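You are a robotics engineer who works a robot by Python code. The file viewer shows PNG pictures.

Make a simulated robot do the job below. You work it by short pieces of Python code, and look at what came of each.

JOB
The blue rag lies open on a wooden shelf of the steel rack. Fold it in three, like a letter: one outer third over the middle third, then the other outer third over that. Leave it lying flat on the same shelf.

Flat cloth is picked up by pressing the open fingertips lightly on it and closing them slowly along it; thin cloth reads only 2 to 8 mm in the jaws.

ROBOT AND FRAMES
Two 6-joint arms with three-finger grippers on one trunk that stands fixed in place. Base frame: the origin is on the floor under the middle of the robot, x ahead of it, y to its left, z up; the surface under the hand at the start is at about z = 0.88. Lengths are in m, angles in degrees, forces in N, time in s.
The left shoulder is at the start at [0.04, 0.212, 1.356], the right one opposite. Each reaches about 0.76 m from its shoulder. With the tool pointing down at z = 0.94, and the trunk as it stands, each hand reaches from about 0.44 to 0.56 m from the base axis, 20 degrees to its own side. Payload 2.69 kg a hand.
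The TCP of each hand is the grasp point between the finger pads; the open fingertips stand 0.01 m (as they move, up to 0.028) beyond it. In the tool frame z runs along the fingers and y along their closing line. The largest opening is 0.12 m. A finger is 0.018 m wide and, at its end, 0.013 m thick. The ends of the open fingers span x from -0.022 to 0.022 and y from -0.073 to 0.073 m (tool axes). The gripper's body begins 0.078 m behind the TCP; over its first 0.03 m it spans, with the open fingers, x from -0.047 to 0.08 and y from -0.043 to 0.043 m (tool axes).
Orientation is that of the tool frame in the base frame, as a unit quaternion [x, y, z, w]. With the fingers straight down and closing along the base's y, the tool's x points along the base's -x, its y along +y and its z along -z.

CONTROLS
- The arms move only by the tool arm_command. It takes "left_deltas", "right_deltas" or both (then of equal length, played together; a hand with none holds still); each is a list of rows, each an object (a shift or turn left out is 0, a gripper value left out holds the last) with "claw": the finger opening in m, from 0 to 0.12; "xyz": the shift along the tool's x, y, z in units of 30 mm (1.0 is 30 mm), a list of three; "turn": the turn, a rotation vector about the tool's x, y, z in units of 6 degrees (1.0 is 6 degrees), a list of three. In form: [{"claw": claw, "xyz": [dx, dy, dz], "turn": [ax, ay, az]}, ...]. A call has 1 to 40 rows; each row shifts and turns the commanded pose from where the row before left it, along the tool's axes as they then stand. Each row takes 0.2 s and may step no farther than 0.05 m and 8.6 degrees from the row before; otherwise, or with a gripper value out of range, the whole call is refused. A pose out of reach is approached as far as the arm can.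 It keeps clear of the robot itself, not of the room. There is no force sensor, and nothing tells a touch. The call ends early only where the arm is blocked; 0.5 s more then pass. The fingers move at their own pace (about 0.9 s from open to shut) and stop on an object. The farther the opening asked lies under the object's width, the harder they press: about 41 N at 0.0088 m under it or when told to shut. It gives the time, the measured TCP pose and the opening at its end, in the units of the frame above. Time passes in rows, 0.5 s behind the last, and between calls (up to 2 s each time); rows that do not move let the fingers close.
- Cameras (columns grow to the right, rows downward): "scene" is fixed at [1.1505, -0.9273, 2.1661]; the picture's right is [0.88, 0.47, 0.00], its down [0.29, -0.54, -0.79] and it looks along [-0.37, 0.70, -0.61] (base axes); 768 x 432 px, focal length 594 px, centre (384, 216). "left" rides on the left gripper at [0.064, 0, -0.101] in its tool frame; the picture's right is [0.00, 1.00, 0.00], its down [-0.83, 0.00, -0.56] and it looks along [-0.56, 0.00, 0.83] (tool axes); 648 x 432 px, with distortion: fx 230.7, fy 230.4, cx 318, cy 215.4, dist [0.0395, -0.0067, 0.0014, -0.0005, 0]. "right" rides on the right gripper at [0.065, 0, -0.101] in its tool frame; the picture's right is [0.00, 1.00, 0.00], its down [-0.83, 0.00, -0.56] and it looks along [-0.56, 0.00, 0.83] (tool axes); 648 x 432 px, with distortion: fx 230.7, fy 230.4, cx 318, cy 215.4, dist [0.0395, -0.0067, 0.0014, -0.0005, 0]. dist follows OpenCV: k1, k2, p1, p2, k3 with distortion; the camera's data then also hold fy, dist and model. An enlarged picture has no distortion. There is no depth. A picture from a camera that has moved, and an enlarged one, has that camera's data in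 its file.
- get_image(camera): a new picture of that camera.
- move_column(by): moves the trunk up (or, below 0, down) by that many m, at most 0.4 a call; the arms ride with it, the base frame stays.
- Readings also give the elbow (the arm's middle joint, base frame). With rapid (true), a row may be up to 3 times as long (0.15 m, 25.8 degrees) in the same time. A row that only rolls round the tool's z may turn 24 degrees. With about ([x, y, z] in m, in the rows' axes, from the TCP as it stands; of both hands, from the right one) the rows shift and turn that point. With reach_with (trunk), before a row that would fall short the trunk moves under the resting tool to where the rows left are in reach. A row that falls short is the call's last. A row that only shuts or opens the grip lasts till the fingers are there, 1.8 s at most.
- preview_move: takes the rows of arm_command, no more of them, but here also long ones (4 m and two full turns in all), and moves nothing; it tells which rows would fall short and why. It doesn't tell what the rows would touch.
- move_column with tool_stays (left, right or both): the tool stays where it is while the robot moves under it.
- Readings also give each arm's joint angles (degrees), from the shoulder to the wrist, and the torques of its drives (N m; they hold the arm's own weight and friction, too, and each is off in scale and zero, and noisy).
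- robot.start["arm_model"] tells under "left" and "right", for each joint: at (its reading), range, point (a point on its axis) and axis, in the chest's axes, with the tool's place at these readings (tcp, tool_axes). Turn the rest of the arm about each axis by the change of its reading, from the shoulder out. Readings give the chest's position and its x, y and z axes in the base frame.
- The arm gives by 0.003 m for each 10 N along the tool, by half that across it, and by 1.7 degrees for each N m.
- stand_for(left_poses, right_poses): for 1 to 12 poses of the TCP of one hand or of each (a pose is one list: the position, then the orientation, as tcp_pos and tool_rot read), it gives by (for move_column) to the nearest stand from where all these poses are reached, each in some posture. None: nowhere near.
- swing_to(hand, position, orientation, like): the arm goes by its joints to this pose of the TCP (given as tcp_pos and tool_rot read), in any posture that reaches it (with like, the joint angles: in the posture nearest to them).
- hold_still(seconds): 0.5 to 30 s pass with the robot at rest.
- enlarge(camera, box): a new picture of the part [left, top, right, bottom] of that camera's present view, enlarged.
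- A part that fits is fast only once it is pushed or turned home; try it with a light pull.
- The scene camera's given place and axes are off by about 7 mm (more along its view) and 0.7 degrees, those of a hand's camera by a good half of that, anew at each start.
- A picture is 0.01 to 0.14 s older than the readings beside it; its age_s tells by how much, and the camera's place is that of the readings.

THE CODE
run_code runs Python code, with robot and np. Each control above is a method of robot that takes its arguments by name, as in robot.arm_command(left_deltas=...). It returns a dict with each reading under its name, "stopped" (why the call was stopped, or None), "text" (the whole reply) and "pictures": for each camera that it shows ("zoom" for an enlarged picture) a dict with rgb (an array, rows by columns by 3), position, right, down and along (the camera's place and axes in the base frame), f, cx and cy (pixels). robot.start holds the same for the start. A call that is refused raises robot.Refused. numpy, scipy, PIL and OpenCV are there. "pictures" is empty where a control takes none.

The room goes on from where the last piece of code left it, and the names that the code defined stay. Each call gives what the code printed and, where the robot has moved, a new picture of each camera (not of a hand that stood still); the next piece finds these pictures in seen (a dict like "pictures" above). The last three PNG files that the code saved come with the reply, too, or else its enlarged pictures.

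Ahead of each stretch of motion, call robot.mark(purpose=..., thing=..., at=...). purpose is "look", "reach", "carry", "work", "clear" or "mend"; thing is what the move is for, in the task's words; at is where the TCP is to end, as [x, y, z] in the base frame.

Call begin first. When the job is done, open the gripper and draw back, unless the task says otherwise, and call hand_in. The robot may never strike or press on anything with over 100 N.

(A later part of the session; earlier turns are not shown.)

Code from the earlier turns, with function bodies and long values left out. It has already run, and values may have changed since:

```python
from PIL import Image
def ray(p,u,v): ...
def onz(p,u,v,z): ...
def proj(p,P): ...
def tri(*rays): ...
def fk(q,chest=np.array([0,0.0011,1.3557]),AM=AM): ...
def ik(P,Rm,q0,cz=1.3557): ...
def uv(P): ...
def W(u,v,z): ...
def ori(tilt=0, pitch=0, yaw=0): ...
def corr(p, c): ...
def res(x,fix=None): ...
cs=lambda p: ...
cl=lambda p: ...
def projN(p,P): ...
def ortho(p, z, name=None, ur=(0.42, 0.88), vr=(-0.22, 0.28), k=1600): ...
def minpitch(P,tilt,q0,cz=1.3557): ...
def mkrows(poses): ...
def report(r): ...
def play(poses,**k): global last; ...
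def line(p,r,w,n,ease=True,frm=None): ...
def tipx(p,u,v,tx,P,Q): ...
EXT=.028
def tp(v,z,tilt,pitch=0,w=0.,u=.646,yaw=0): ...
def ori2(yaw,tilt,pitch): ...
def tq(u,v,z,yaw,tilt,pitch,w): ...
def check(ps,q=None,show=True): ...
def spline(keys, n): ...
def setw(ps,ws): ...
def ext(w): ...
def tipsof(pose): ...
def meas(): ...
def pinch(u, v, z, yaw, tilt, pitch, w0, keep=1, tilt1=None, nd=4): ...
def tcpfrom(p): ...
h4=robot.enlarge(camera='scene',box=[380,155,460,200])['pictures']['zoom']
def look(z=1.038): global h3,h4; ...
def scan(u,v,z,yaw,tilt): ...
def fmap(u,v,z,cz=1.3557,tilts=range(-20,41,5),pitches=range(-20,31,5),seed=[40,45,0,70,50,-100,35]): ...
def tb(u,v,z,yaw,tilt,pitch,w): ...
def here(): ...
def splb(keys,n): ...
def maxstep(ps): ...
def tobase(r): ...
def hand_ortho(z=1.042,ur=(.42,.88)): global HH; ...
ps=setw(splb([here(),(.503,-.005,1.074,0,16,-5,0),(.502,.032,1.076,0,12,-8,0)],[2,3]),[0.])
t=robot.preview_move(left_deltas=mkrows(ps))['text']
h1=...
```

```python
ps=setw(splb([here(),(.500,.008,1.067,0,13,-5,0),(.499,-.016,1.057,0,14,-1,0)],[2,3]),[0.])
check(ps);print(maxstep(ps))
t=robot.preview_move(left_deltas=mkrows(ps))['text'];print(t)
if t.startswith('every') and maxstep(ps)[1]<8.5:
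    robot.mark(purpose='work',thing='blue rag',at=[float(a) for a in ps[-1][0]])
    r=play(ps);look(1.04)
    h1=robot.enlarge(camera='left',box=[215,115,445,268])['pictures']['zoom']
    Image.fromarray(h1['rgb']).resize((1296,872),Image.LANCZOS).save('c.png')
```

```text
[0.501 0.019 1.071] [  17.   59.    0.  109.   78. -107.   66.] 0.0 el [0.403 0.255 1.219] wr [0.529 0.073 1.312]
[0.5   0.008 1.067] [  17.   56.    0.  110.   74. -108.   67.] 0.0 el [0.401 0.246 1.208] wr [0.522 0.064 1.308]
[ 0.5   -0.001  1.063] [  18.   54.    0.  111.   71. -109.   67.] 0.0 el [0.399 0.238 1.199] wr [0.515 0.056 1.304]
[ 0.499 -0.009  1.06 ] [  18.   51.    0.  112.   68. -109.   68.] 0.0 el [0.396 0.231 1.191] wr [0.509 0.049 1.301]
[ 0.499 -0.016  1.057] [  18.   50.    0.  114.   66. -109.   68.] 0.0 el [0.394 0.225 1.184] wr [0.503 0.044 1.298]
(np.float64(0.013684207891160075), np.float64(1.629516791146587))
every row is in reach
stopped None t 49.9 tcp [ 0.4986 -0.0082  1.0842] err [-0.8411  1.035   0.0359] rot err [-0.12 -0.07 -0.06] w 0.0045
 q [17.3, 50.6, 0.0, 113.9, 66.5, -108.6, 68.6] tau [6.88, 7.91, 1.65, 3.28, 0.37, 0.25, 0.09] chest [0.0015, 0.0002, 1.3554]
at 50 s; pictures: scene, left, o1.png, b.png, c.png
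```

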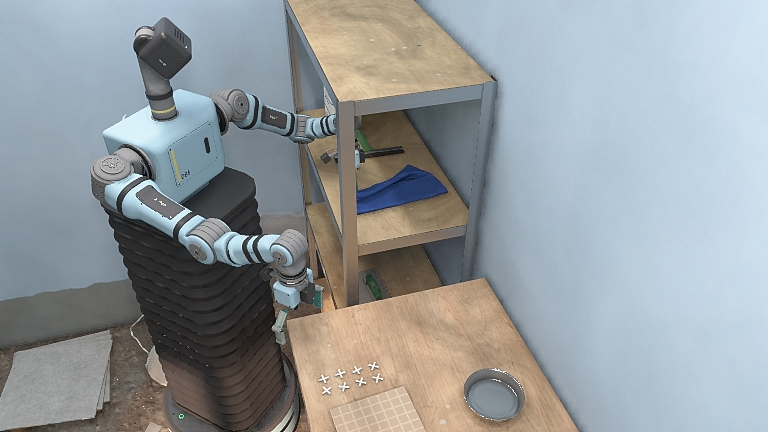

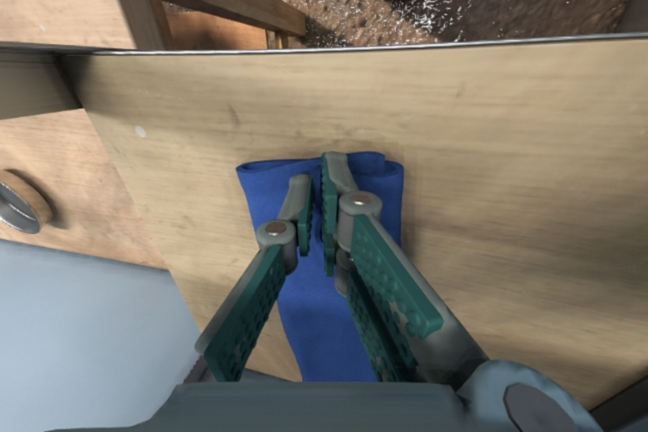

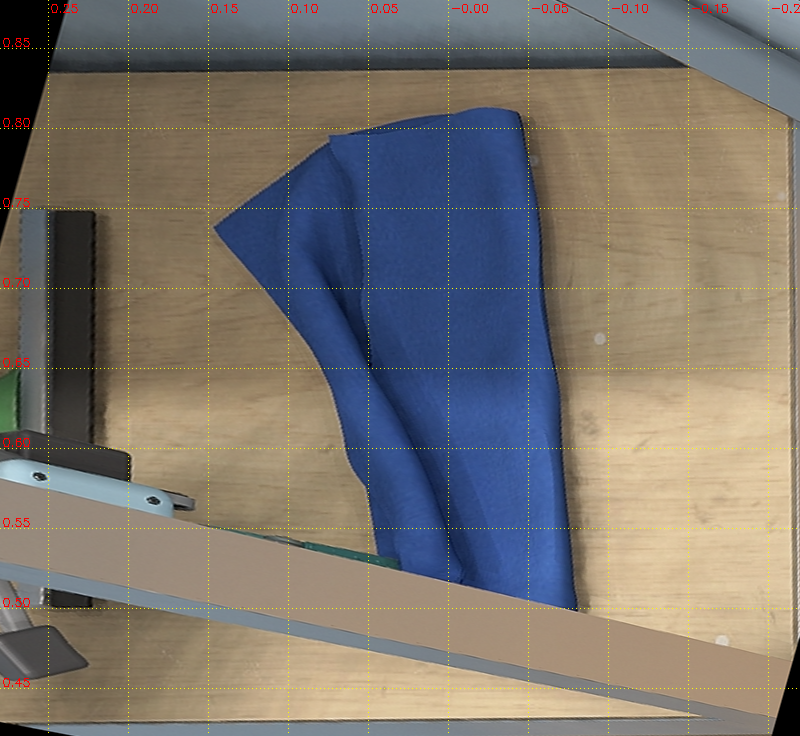

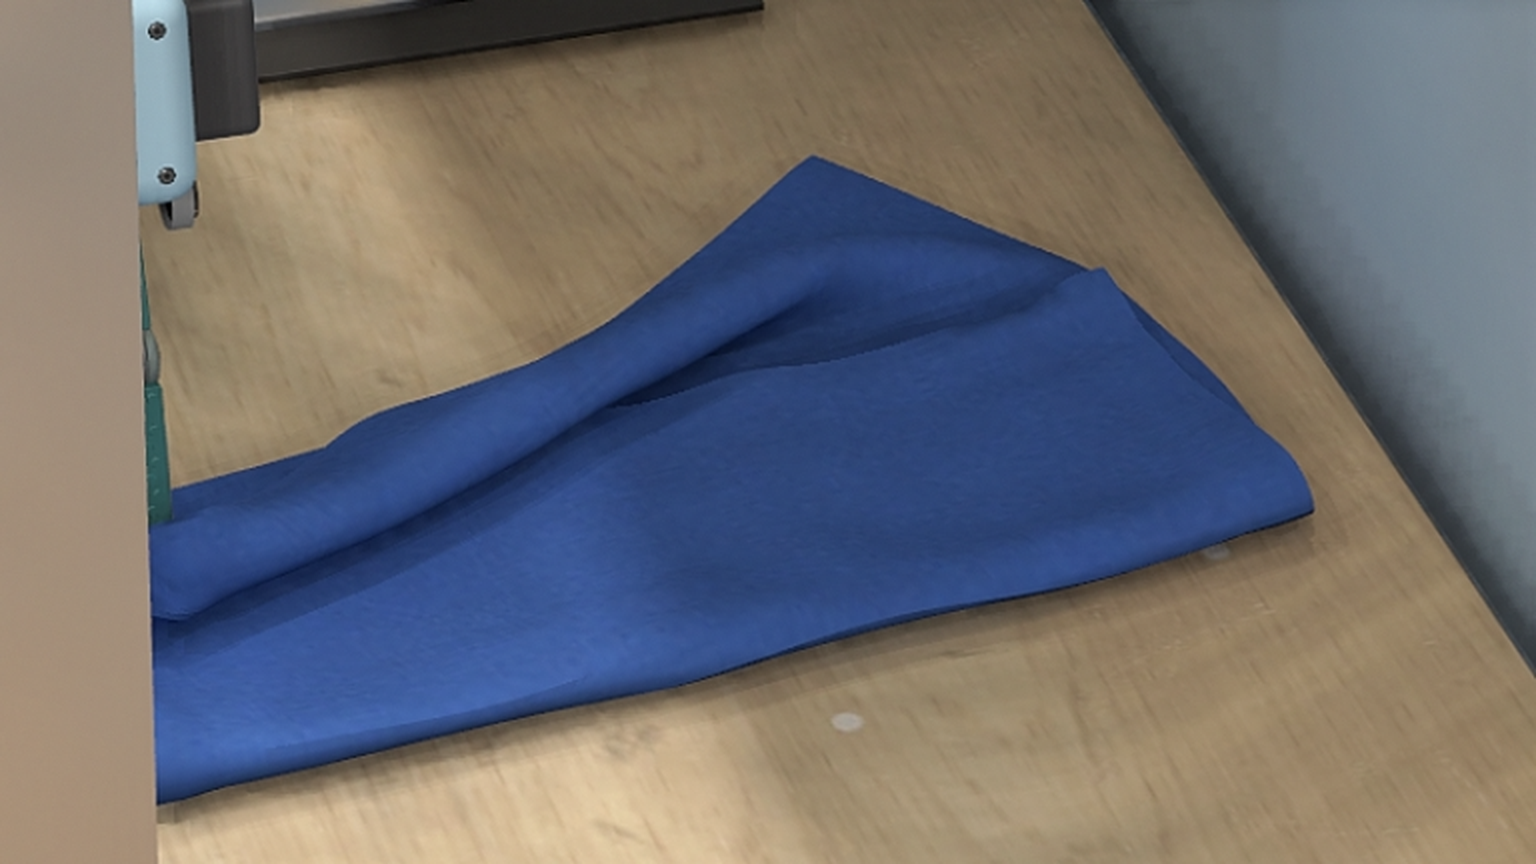

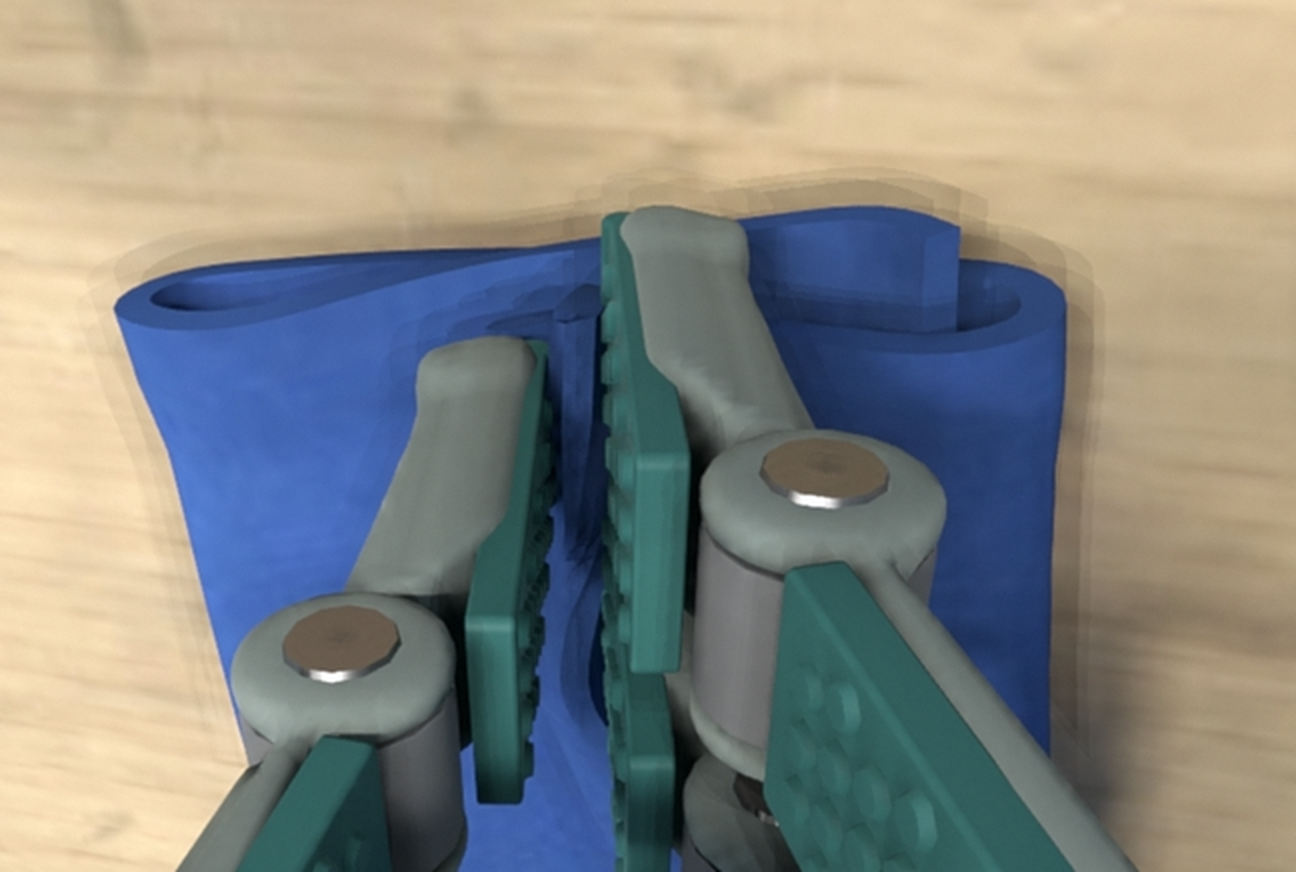

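```python
ps=setw(splb([here(),(.501,-.020,1.057,0,14,-1,0),(.506,-.082,1.058,0,20,0,0),(.53,-.088,1.082,0,24,0,0)],[2,4,3]),[.016,.028])
check(ps);print(tipsof(ps[1]),tipsof(ps[5]),maxstep(ps))
t=robot.preview_move(left_deltas=mkrows(ps))['text'];print(t)
if t.startswith('every') and maxstep(ps)[1]<8.5:
    robot.mark(purpose='clear',thing='blue rag',at=[float(a) for a in ps[-1][0]])
    r=play(ps);look(1.04);hand_ortho()
```

```text
[ 0.5   -0.017  1.057] [  18.   49.    0.  113.   65. -110.   68.] 0.0 el [0.394 0.223 1.183] wr [0.504 0.043 1.298]
[ 0.501 -0.02   1.057] [  19.   48.    0.  113.   65. -111.   68.] 0.0 el [0.394 0.218 1.18 ] wr [0.505 0.04  1.298]
[ 0.502 -0.031  1.057] [  21.   45.    0.  112.   62. -112.   67.] 0.0 el [0.394 0.205 1.173] wr [0.506 0.032 1.297]
[ 0.503 -0.051  1.057] [  23.   41.    0.  111.   59. -113.   66.] 0.0 el [0.392 0.184 1.163] wr [0.505 0.019 1.296]
[ 0.504 -0.071  1.058] [  25.   37.    0.  110.   56. -113.   65.] 0.0 el [0.389 0.167 1.156] wr [0.505 0.007 1.293]
[ 0.506 -0.082  1.058] [  25.   36.    0.  109.   55. -112.   65.] 0.0 el [0.388 0.161 1.154] wr [0.506 0.003 1.291]
[ 0.511 -0.085  1.062] [  26.   37.    0.  108.   56. -111.   64.] 0.0 el [0.391 0.163 1.157] wr [0.511 0.005 1.293]
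[ 0.519 -0.087  1.071] [  27.   38.    0.  106.   58. -110.   64.] 0.0 el [0.397 0.164 1.163] wr [0.519 0.009 1.3  ]
[ 0.53  -0.088  1.082] [  29.   40.    0.  104.   60. -109.   63.] 0.0 el [0.403 0.165 1.172] wr [0.53  0.013 1.309]
{'th_f': array([ 0.492 , -0.0335,  1.0607]), 'th_b': array([ 0.51  , -0.0336,  1.0604]), 'f1_f': array([ 0.479 , -0.0063,  1.0541]), 'f1_b': array([ 0.497 , -0.0064,  1.0538]), 'f2_b': array([ 0.523 , -0.0065,  1.0534])} {'th_f': array([ 0.497 , -0.0951,  1.0629]), 'th_b': array([ 0.515 , -0.0951,  1.0629]), 'f1_f': array([ 0.484 , -0.0688,  1.0534]), 'f1_b': array([ 0.502 , -0.0688,  1.0534]), 'f2_b': array([ 0.528 , -0.0688,  1.0534])} (np.float64(0.019291925668861568), np.float64(2.004205770155253))
every row is in reach
stopped None t 52.0 tcp [ 0.5296 -0.0758  1.1088] err [-0.4009  0.7686  1.2207] rot err [-0.08  0.07  0.23] w 0.0278
 q [28.6, 40.2, 0.0, 104.6, 60.8, -108.5, 63.0] tau [8.83, 6.74, 1.34, 4.29, 0.35, 0.49, -0.01] chest [0.0015, 0.0004, 1.3554]
at 52 s; pictures: scene, left, o1.png, b.png, o2.png
```

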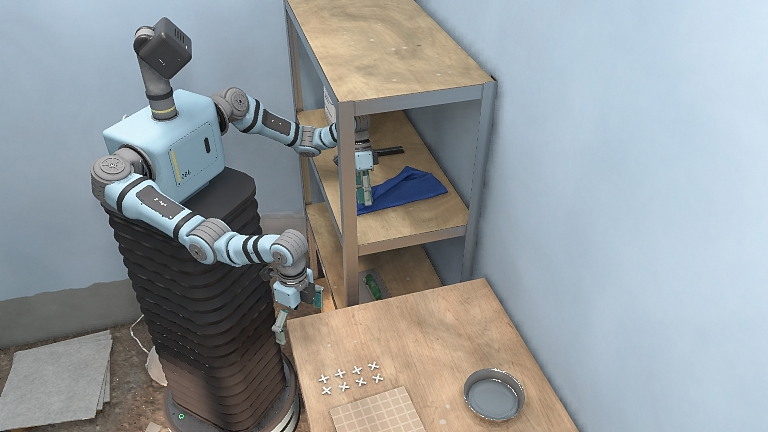

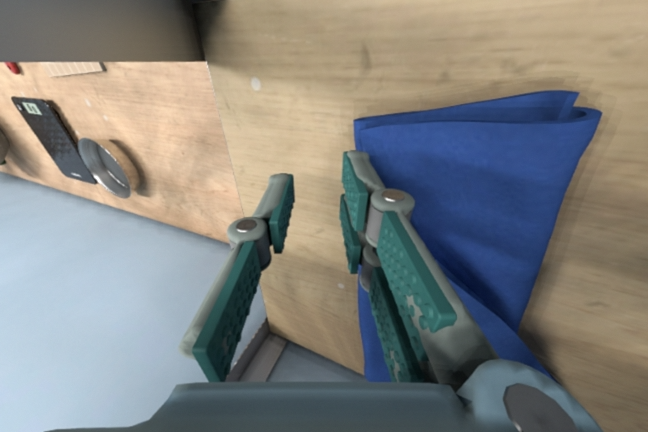

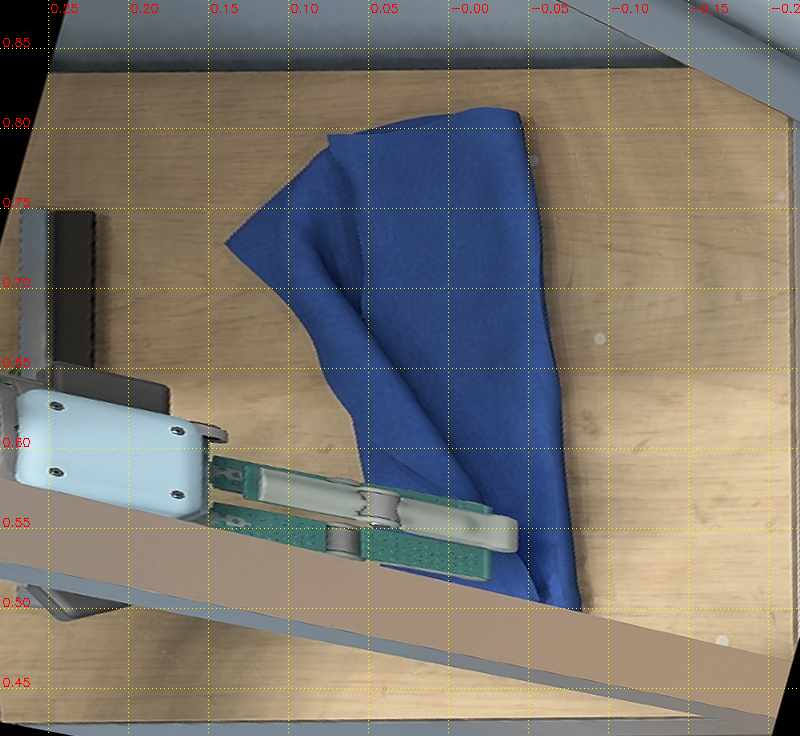

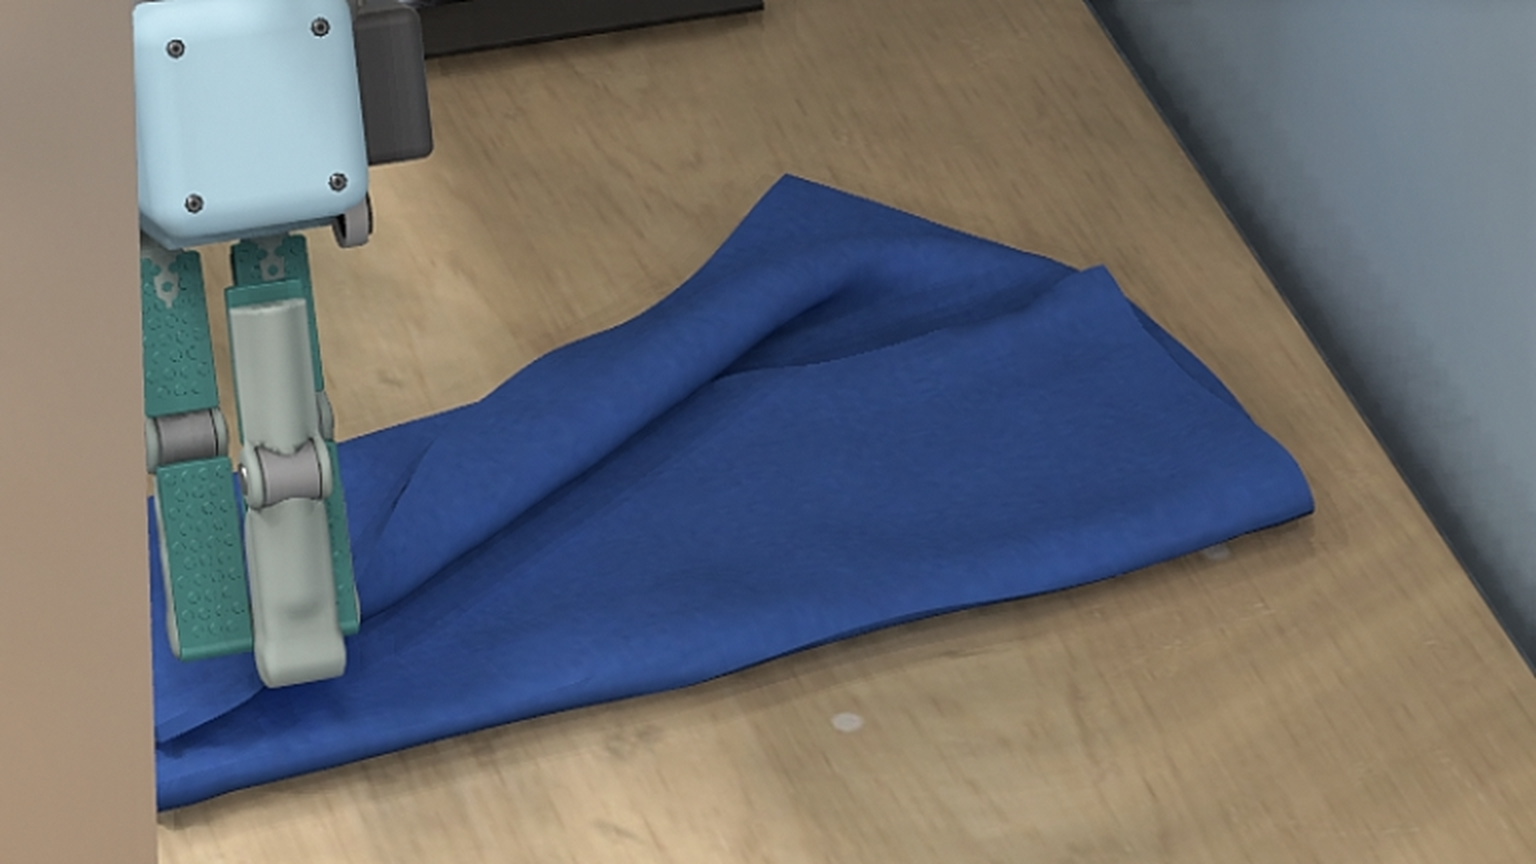

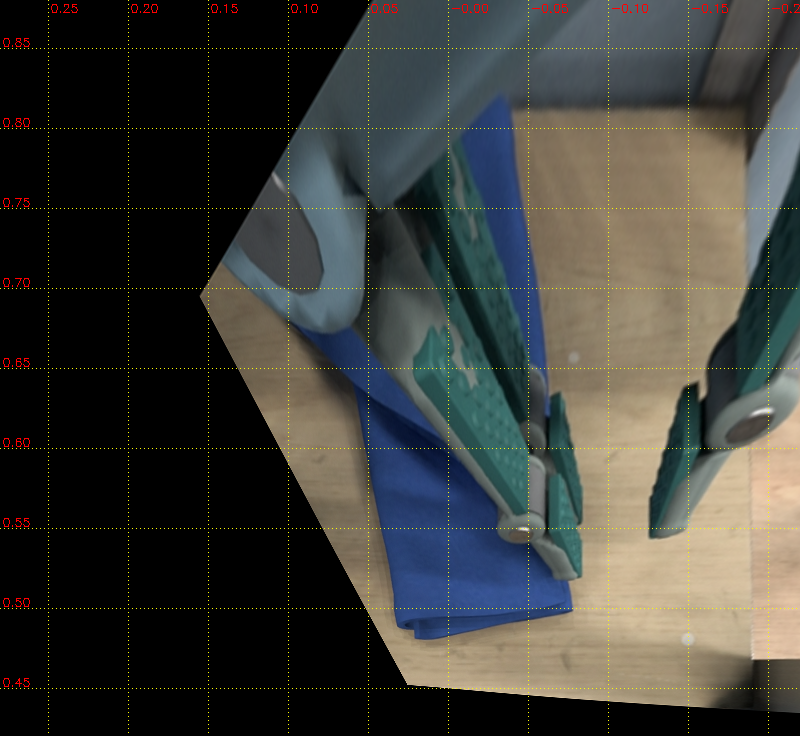

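```python
def at_pt(pt,u,v,z,yaw,tilt,pitch,w):
    r=ori2(yaw,tilt,pitch);return (W(u,v,z)-r@np.array(pt),r,w)
def key(p):return (*uv(p[0]+EXT*p[1][:,2]),*tobase(p[1]),p[2])
fp=(.022,.014,ext(.028))
a0=at_pt(fp,.745,-.010,1.062,0,1,21,.028);a1=at_pt(fp,.745,-.010,1.0362,0,1,21,.028);a2=at_pt(fp,.747,-.028,1.0362,0,1,23,.028);a3=at_pt(fp,.747,-.027,1.058,0,1,24,.028)
go=splb([here(),(.63,-.06,1.085,0,18,5,0),key(a0),key(a1)],[4,6,3])
st=line(*a2,4,frm=a1);up=line(*a3,2,frm=a2)
ps=setw(go+st+up,[.028])
check(ps);print(tipsof(a1),maxstep(ps))
t=robot.preview_move(left_deltas=mkrows(ps))['text'];print(t)
```

```text
[ 0.556 -0.081  1.084] [  32.   40.    0.   98.   58. -109.   58.] 0.0 el [0.411 0.159 1.18 ] wr [0.552 0.016 1.312]
[ 0.581 -0.074  1.085] [  36.   40.    0.   92.   55. -109.   53.] 0.0 el [0.418 0.151 1.188] wr [0.572 0.017 1.316]
[ 0.606 -0.067  1.085] [  39.   39.    0.   86.   50. -109.   48.] 0.0 el [0.424 0.141 1.196] wr [0.591 0.017 1.318]
[ 0.63  -0.06   1.085] [  43.   38.    0.   79.   45. -109.   43.] 0.0 el [0.43  0.129 1.205] wr [0.608 0.016 1.32 ]
[ 0.657 -0.053  1.084] [  47.   36.    0.   73.   38. -107.   37.] 0.0 el [0.436 0.116 1.215] wr [0.625 0.013 1.322]
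[ 0.686 -0.045  1.083] [  51.   35.    0.   65.   29. -104.   31.] 0.0 el [0.441 0.1   1.227] wr [0.641 0.005 1.322]
[ 0.716 -0.037  1.081] [ 56.  33.   0.  56.  21. -99.  26.] 0.0 el [0.445 0.084 1.24 ] wr [ 0.655 -0.003  1.319]
[ 0.741 -0.03   1.078] [ 60.  31.   0.  48.  13. -93.  23.] 0.0 el [0.448 0.071 1.254] wr [ 0.666 -0.012  1.314]
[ 0.759 -0.026  1.074] [ 63.  30.   0.  40.   8. -87.  21.] 0.0 el [0.45  0.062 1.266] wr [ 0.674 -0.018  1.307]
[ 0.766 -0.024  1.07 ] [ 65.  29.   0.  37.   6. -84.  20.] 0.0 el [0.451 0.058 1.271] wr [ 0.677 -0.02   1.302]
[ 0.766 -0.024  1.064] [ 64.  29.   0.  36.   6. -83.  20.] 0.0 el [0.451 0.058 1.269] wr [ 0.677 -0.02   1.296]
[ 0.766 -0.024  1.055] [ 64.  29.   0.  35.   6. -81.  20.] 0.0 el [0.45  0.058 1.267] wr [ 0.677 -0.02   1.287]
[ 0.766 -0.024  1.044] [ 63.  29.   0.  33.   6. -79.  20.] 0.0 el [0.449 0.057 1.265] wr [ 0.677 -0.02   1.276]
[ 0.766 -0.028  1.044] [ 63.  28.   0.  33.   6. -79.  21.] 0.0 el [0.448 0.055 1.265] wr [ 0.675 -0.024  1.276]
[ 0.766 -0.033  1.045] [ 63.  28.   0.  33.   5. -78.  21.] 0.0 el [0.447 0.052 1.264] wr [ 0.673 -0.029  1.275]
[ 0.767 -0.038  1.045] [ 63.  27.   0.  33.   5. -78.  22.] 0.0 el [0.446 0.049 1.263] wr [ 0.672 -0.034  1.274]
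[ 0.767 -0.042  1.045] [ 63.  27.   0.  33.   4. -77.  22.] 0.0 el [0.445 0.047 1.263] wr [ 0.67  -0.038  1.274]
[ 0.767 -0.041  1.056] [ 63.  27.   0.  37.   4. -80.  23.] 0.0 el [0.445 0.049 1.26 ] wr [ 0.668 -0.037  1.284]
[ 0.767 -0.041  1.067] [ 62.  27.   0.  40.   4. -82.  23.] 0.0 el [0.445 0.051 1.259] wr [ 0.666 -0.037  1.294]
{'th_f': array([ 0.7571, -0.0379,  1.0413]), 'th_b': array([ 0.7739, -0.0378,  1.0478]), 'f1_f': array([ 0.745 , -0.01  ,  1.0362]), 'f1_b': array([ 0.7618, -0.0099,  1.0426]), 'f2_b': array([ 0.7861, -0.0097,  1.052 ])} (np.float64(0.028872384663139204), np.float64(5.267100675959814))
every row is in reach
at 52 s; pictures: scene
```

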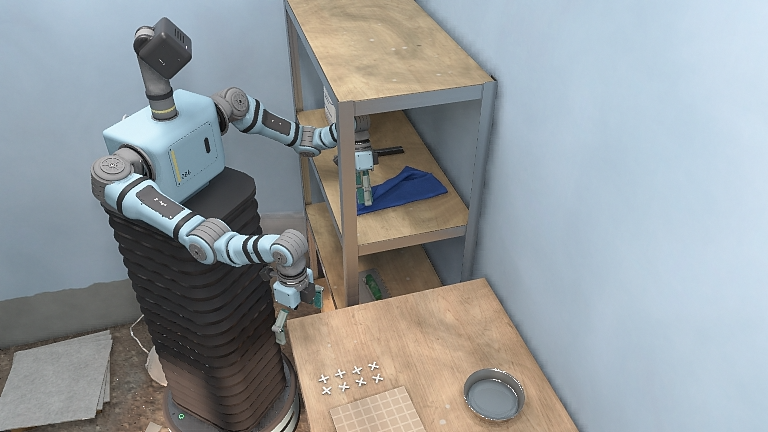

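```python
a0=at_pt(fp,.745,-.010,1.062,0,7,20,.028);a1=at_pt(fp,.745,-.010,1.0362,0,7,20,.028);a2=at_pt(fp,.747,-.028,1.0362,0,7,21,.028)
go=splb([here(),(.63,-.06,1.085,0,18,5,0),key(a0),key(a1)],[4,6,3])
st=line(*a2,4,frm=a1)
ps=setw(go+st,[.028])
print(tipsof(a1),maxstep(ps))
t=robot.preview_move(left_deltas=mkrows(ps))['text'];print(t)
if t.startswith('every') and maxstep(ps)[1]<8.5:
    robot.mark(purpose='work',thing='blue rag',at=[float(a) for a in ps[-1][0]])
    r=play(ps);look(1.04)
```

```text
{'th_f': array([ 0.7572, -0.0372,  1.044 ]), 'th_b': array([ 0.7741, -0.0365,  1.0501]), 'f1_f': array([ 0.745 , -0.01  ,  1.0362]), 'f1_b': array([ 0.7619, -0.0092,  1.0423]), 'f2_b': array([ 0.7863, -0.0082,  1.0511])} (np.float64(0.02915124284924182), np.float64(4.1608950840808))
every row is in reach
stopped None t 55.7 tcp [ 0.7571 -0.0354  1.0716] err [-0.4661  2.3243  0.0662] rot err [-0.    0.39  0.17] w 0.0278
 q [63.2, 30.0, 0.0, 32.8, 12.7, -77.2, 20.1] tau [12.13, 2.69, 1.08, 6.08, 0.29, 0.36, 0.08] chest [-0.0005, -0.0004, 1.3553]
at 56 s; pictures: scene, left, o1.png, b.png
```

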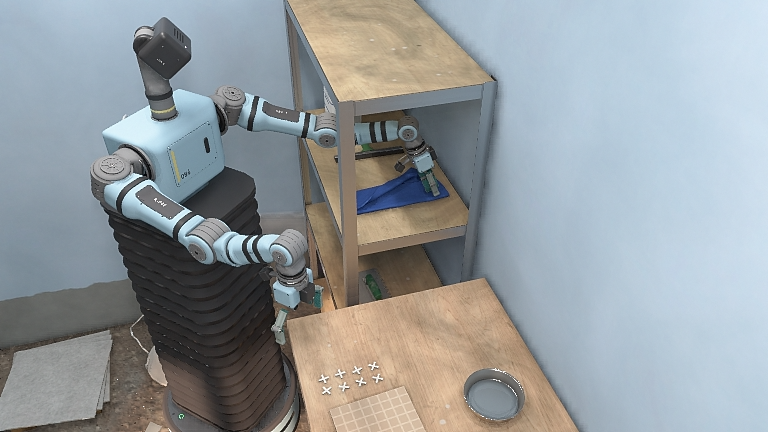

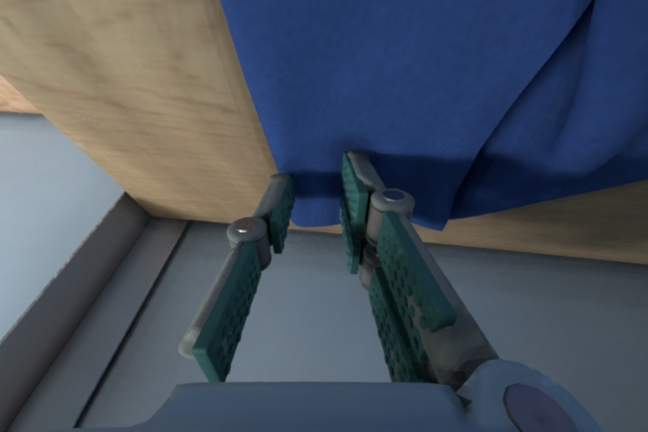

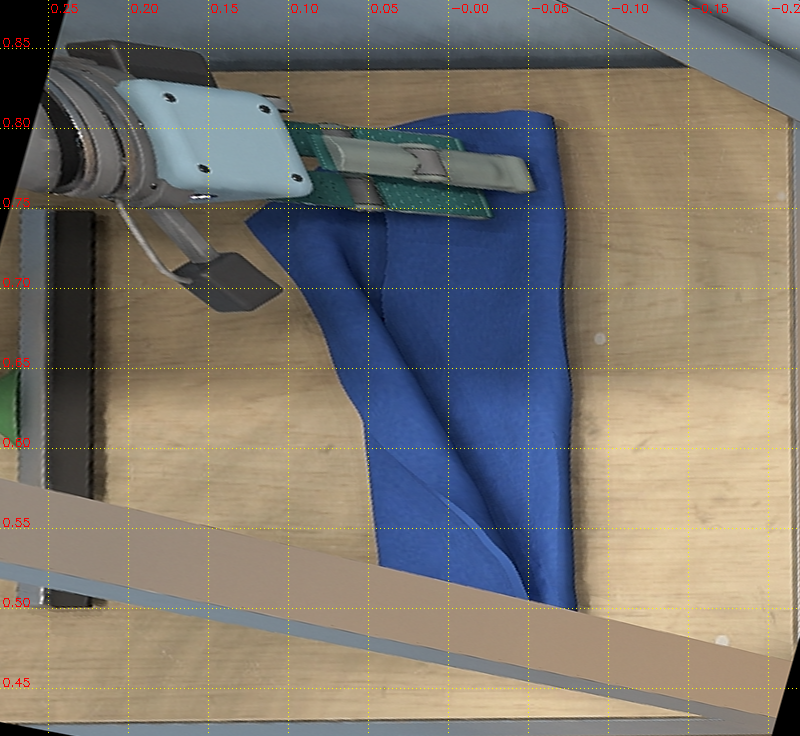

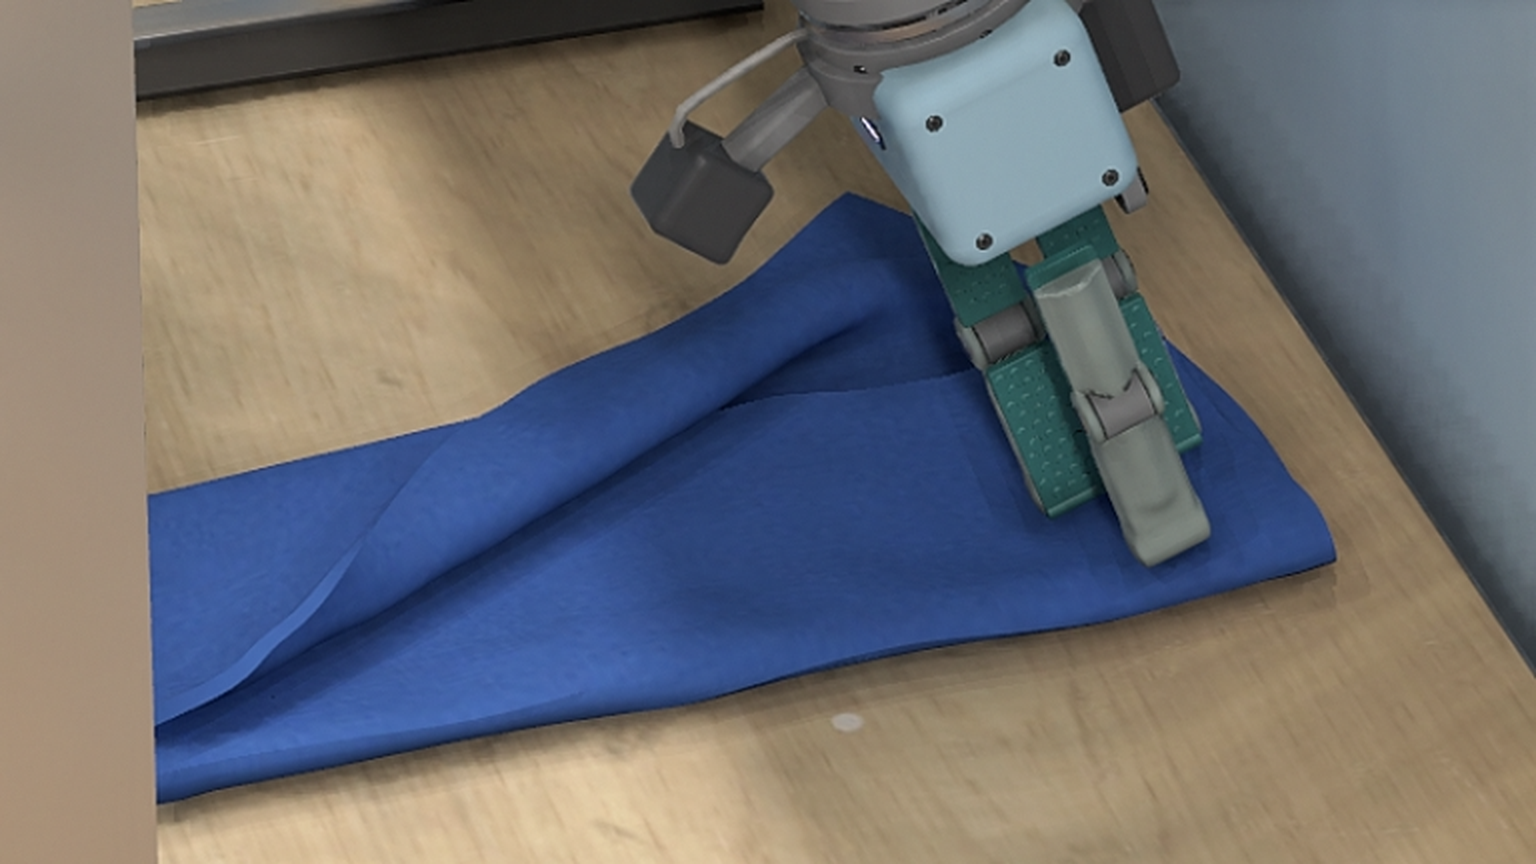

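```python
print('K',uv(onz(cs(h4),848/2,192/2,1.035)))
gh=tq(.744,.110,1.060,42,1,14,.04)
ps=setw(splb([here(),(.764,-.025,1.075,6,6,20,0),(.752,.055,1.085,28,7,15,0),key(gh)],[2,4,4]),[.028,.028,.04])
check(ps);print(maxstep(ps))
t=robot.preview_move(left_deltas=mkrows(ps))['text'];print(t)
if t.startswith('every') and maxstep(ps)[1]<8.5:
    robot.mark(purpose='reach',thing='blue rag',at=[float(a) for a in tq(.744,.110,1.034,42,1,14,.04)[0]])
    r=play(ps);look(1.04)
    h1=robot.enlarge(camera='left',box=[170,70,470,270])['pictures']['zoom'];Image.fromarray(h1['rgb']).save('c.png')
```

```text
K [0.7443 0.1334 1.035 ]
[ 0.766 -0.035  1.064] [ 63.  31.   0.  37.  12. -82.  23.] 0.0 el [0.451 0.065 1.267] wr [ 0.679 -0.009  1.295]
[ 0.764 -0.025  1.075] [ 63.  32.   0.  40.  13. -85.  26.] 0.0 el [0.453 0.071 1.268] wr [ 0.679 -0.001  1.307]
[ 0.761 -0.009  1.079] [ 62.  34.   0.  42.  16. -88.  30.] 0.0 el [0.454 0.083 1.266] wr [0.68  0.016 1.313]
[0.758 0.012 1.082] [ 60.  37.   0.  44.  19. -90.  35.] 0.0 el [0.456 0.1   1.265] wr [0.683 0.039 1.317]
[0.755 0.035 1.084] [ 59.  40.   0.  45.  23. -92.  39.] 0.0 el [0.457 0.116 1.266] wr [0.685 0.064 1.321]
[0.752 0.055 1.085] [ 59.  43.   0.  45.  25. -93.  43.] 0.0 el [0.458 0.129 1.268] wr [0.688 0.084 1.323]
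[0.75  0.071 1.083] [ 59.  44.   0.  44.  25. -94.  46.] 0.0 el [0.459 0.134 1.27 ] wr [0.69  0.095 1.323]
[0.748 0.085 1.078] [ 60.  44.   0.  42.  21. -94.  48.] 0.0 el [0.459 0.132 1.272] wr [0.692 0.094 1.32 ]
[0.746 0.098 1.07 ] [ 61.  42.   0.  39.  15. -94.  50.] 0.0 el [0.46  0.124 1.274] wr [0.694 0.086 1.313]
[0.744 0.11  1.06 ] [ 63.  40.   0.  34.   7. -93.  52.] 0.0 el [0.46  0.112 1.277] wr [0.697 0.073 1.301]
(np.float64(0.02351120142186799), np.float64(6.382047789012455))
every row is in reach
stopped None t 58.2 tcp [0.7395 0.1059 1.0875] err [0.8775 0.0965 0.3359] rot err [-0.12  0.17  0.19] w 0.0396
 q [62.7, 40.3, 0.0, 34.1, 7.1, -92.8, 51.6] tau [11.32, 5.21, 1.77, 5.98, -0.2, 0.05, 0.04] chest [0.0003, -0.0003, 1.3555]
at 58 s; pictures: scene, left, o1.png, b.png, c.png
```

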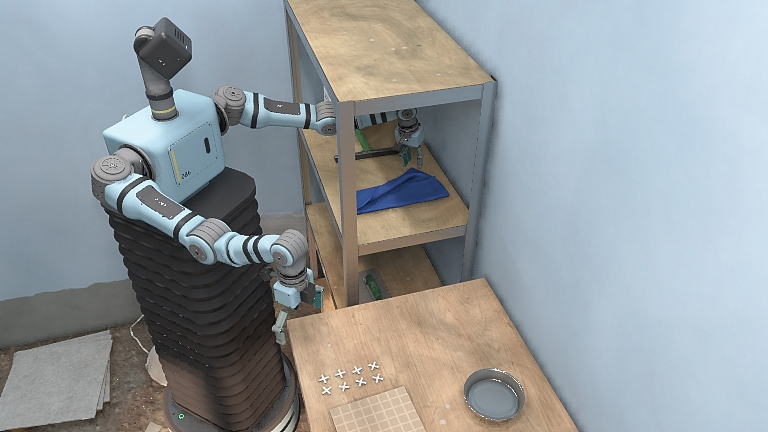

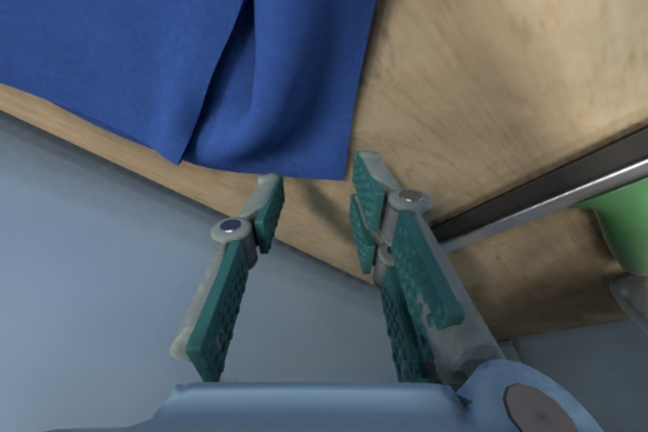

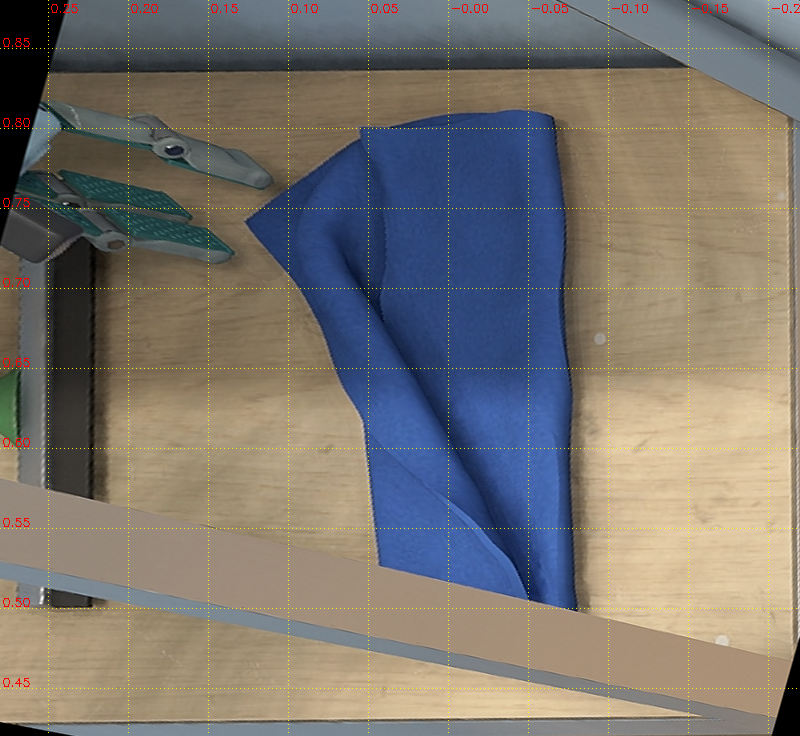

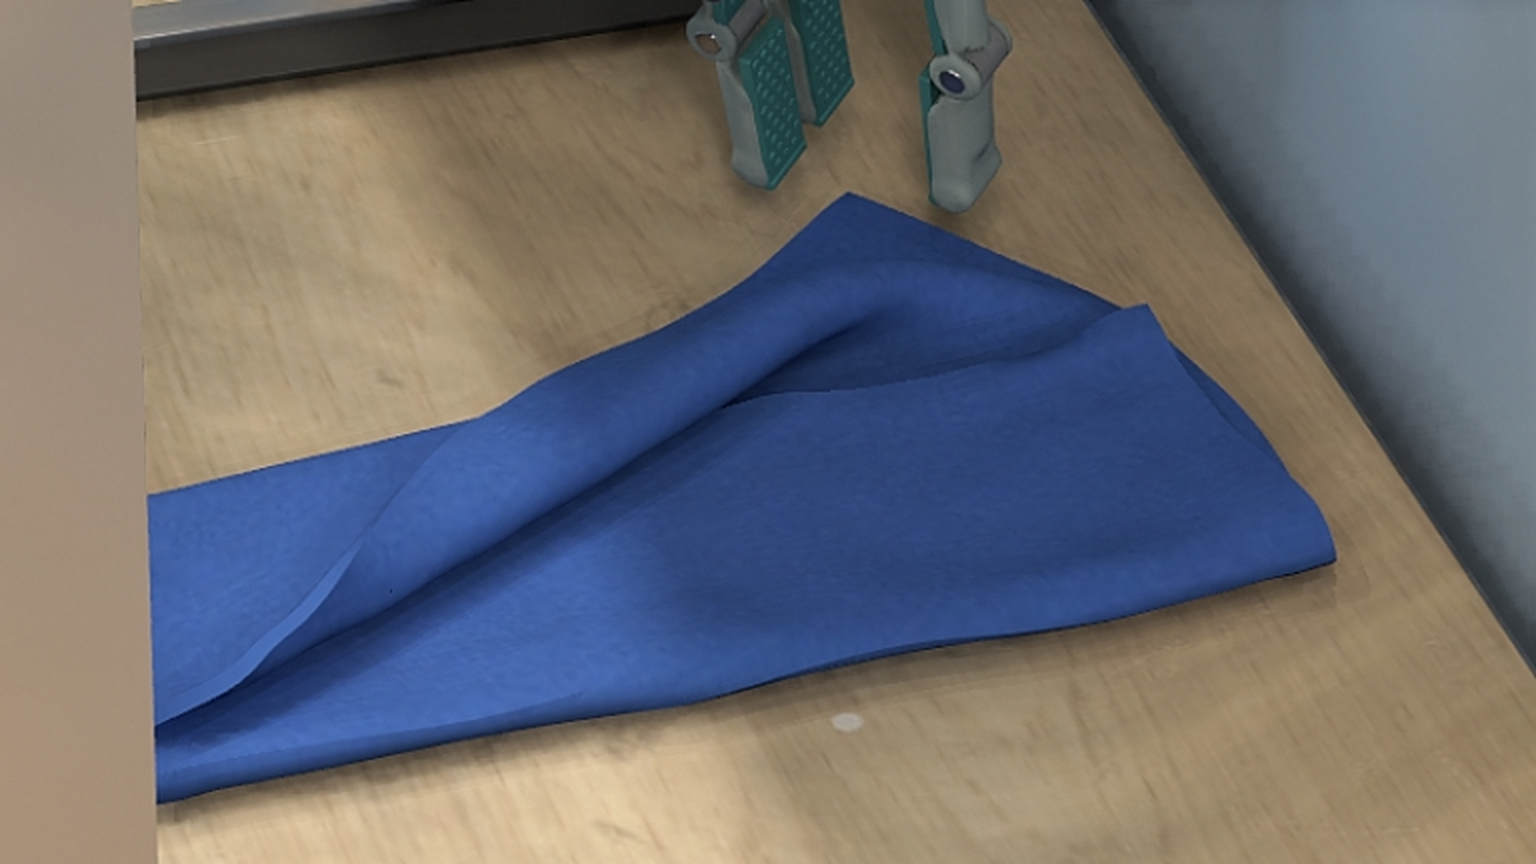

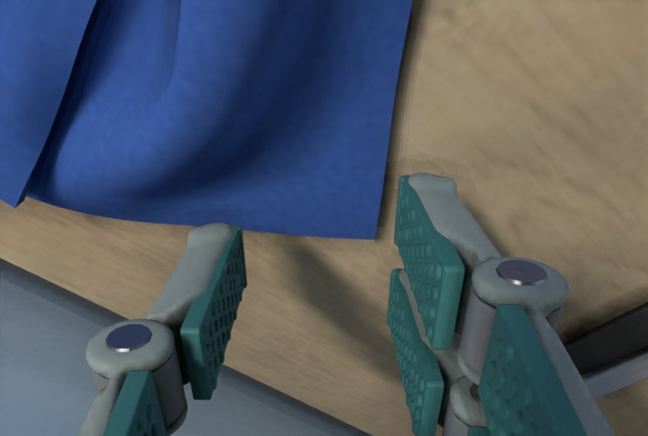

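```python
P,e=tri(ray(cl(h1),376,239),ray(cs(h4),848/2,192/2));print('K',uv(P),e,uv(onz(cl(h1),376,239,1.035)))
P,e=tri(ray(cl(h1),16,207),ray(cs(h4),1146/2,304/2));print('flap corner',uv(P),e)
for a in [(390,140),(410,10),(240,231),(130,220),(30,200)]:print(uv(onz(cl(h1),*a,1.036)))
print(tipsof(meas()))
print(tipsof(tq(.7445,.112,1.033,42,-1.5,14,.04)))
```

```text
K [0.7448 0.1367 1.0323] [np.float64(0.0008120928916838311), np.float64(0.0008120928916839878)] [0.7425 0.1347 1.035 ]
flap corner [0.7963 0.0441 1.0474] [np.float64(0.00039571892785287367), np.float64(0.0003957189278529069)]
[0.7157 0.1122 1.036 ]
[0.6912 0.0923 1.036 ]
[0.7687 0.0997 1.036 ]
[0.7884 0.0716 1.036 ]
[0.8019 0.0455 1.036 ]
{'th_f': array([0.7514, 0.0894, 1.0592]), 'th_b': array([0.7643, 0.1011, 1.0635]), 'f1_f': array([0.7156, 0.1104, 1.0555]), 'f1_b': array([0.7286, 0.1221, 1.0598]), 'f2_b': array([0.7473, 0.139 , 1.066 ])}
{'th_f': array([0.7512, 0.0912, 1.031 ]), 'th_b': array([0.7643, 0.1028, 1.0354]), 'f1_f': array([0.715 , 0.1125, 1.0289]), 'f1_b': array([0.7281, 0.1241, 1.0333]), 'f2_b': array([0.747 , 0.1409, 1.0396])}
at 58 s; pictures: none, as the robot has not moved
```

```python
down,clo=pinch(.7423,.1147,1.0325,42,-2,14,.04,keep=-.8,tilt1=0)
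check([down[-1],clo[-1]]);print(tipsof(down[-1]),tipsof(clo[5]))
t=robot.preview_move(left_deltas=mkrows(down+clo))['text'];print(t)
if t.startswith('every'):
    r=play(down+clo);look(1.04)
    h1=robot.enlarge(camera='left',box=[170,70,470,270])['pictures']['zoom'];Image.fromarray(h1['rgb']).save('c.png')
```

```text
[0.742 0.115 1.032] [ 72.  38.   0.  12.  -1. -80.  50.] 0.05 el [0.466 0.094 1.31 ] wr [0.703 0.068 1.273]
[0.751 0.105 1.032] [ 72.  38.   0.  12.   0. -78.  51.] 0.27 el [0.466 0.092 1.311] wr [0.702 0.066 1.273]
{'th_f': array([0.749 , 0.0939, 1.0304]), 'th_b': array([0.7621, 0.1055, 1.0347]), 'f1_f': array([0.7128, 0.1153, 1.0286]), 'f1_b': array([0.7259, 0.1268, 1.033 ]), 'f2_b': array([0.7448, 0.1436, 1.0392])} {'th_f': array([0.7472, 0.0962, 1.0304]), 'th_b': array([0.7602, 0.1079, 1.0347]), 'f1_f': array([0.7311, 0.0952, 1.0273]), 'f1_b': array([0.7441, 0.1069, 1.0317]), 'f2_b': array([0.7628, 0.1237, 1.0379])}
left hand would fall short: row 8 (row 8: the arm is stretched; short by 0.003 m and 0.0 degrees; the last pose is in reach with the trunk moved by -0.05 m; with reach_with the robot looks for a place from which the rows are in reach)
at 58 s; pictures: scene
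```

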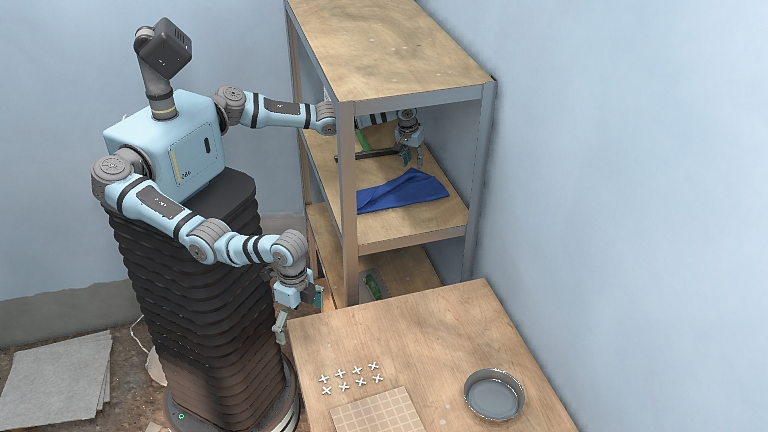

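```python
down,clo=pinch(.7422,.1160,1.033,36,-3,17,.04,keep=-.8,tilt1=-1.5)
check([down[-1],clo[-1]]);print(tipsof(down[-1]),tipsof(clo[5]))
t=robot.preview_move(left_deltas=mkrows(down+clo))['text'];print(t)
if t.startswith('every'):
    r=play(down+clo);look(1.04)
    h1=robot.enlarge(camera='left',box=[170,70,470,270])['pictures']['zoom'];Image.fromarray(h1['rgb']).save('c.png')
```

```text
[0.742 0.116 1.033] [ 58.  39.   0.  35.   5. -90.  48.] 0.0 el [0.455 0.109 1.26 ] wr [0.691 0.063 1.27 ]
[0.75  0.106 1.033] [ 62.  38.   0.  29.   3. -86.  48.] 0.0 el [0.458 0.1   1.271] wr [0.695 0.058 1.27 ]
{'th_f': array([0.7467, 0.0947, 1.03  ]), 'th_b': array([0.7608, 0.1046, 1.0353]), 'f1_f': array([0.7131, 0.1199, 1.0283]), 'f1_b': array([0.7272, 0.1298, 1.0336]), 'f2_b': array([0.7475, 0.1441, 1.0412])} {'th_f': array([0.7452, 0.0972, 1.0303]), 'th_b': array([0.7592, 0.1072, 1.0356]), 'f1_f': array([0.7292, 0.0981, 1.0268]), 'f1_b': array([0.7432, 0.1081, 1.0321]), 'f2_b': array([0.7634, 0.1225, 1.0397])}
every row is in reach
stopped None t 60.6 tcp [0.7417 0.104  1.0634] err [-1.8411  3.6968  3.6326] rot err [-0.26 -0.49  0.45] w 0.0061
 q [60.8, 38.0, 0.0, 31.5, 3.5, -87.1, 47.2] tau [11.5, 1.58, 0.85, 4.66, 0.71, 0.75, 0.08] chest [-0.0003, -0.0003, 1.3562]
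at 61 s; pictures: scene, left, o1.png, b.png, c.png
```

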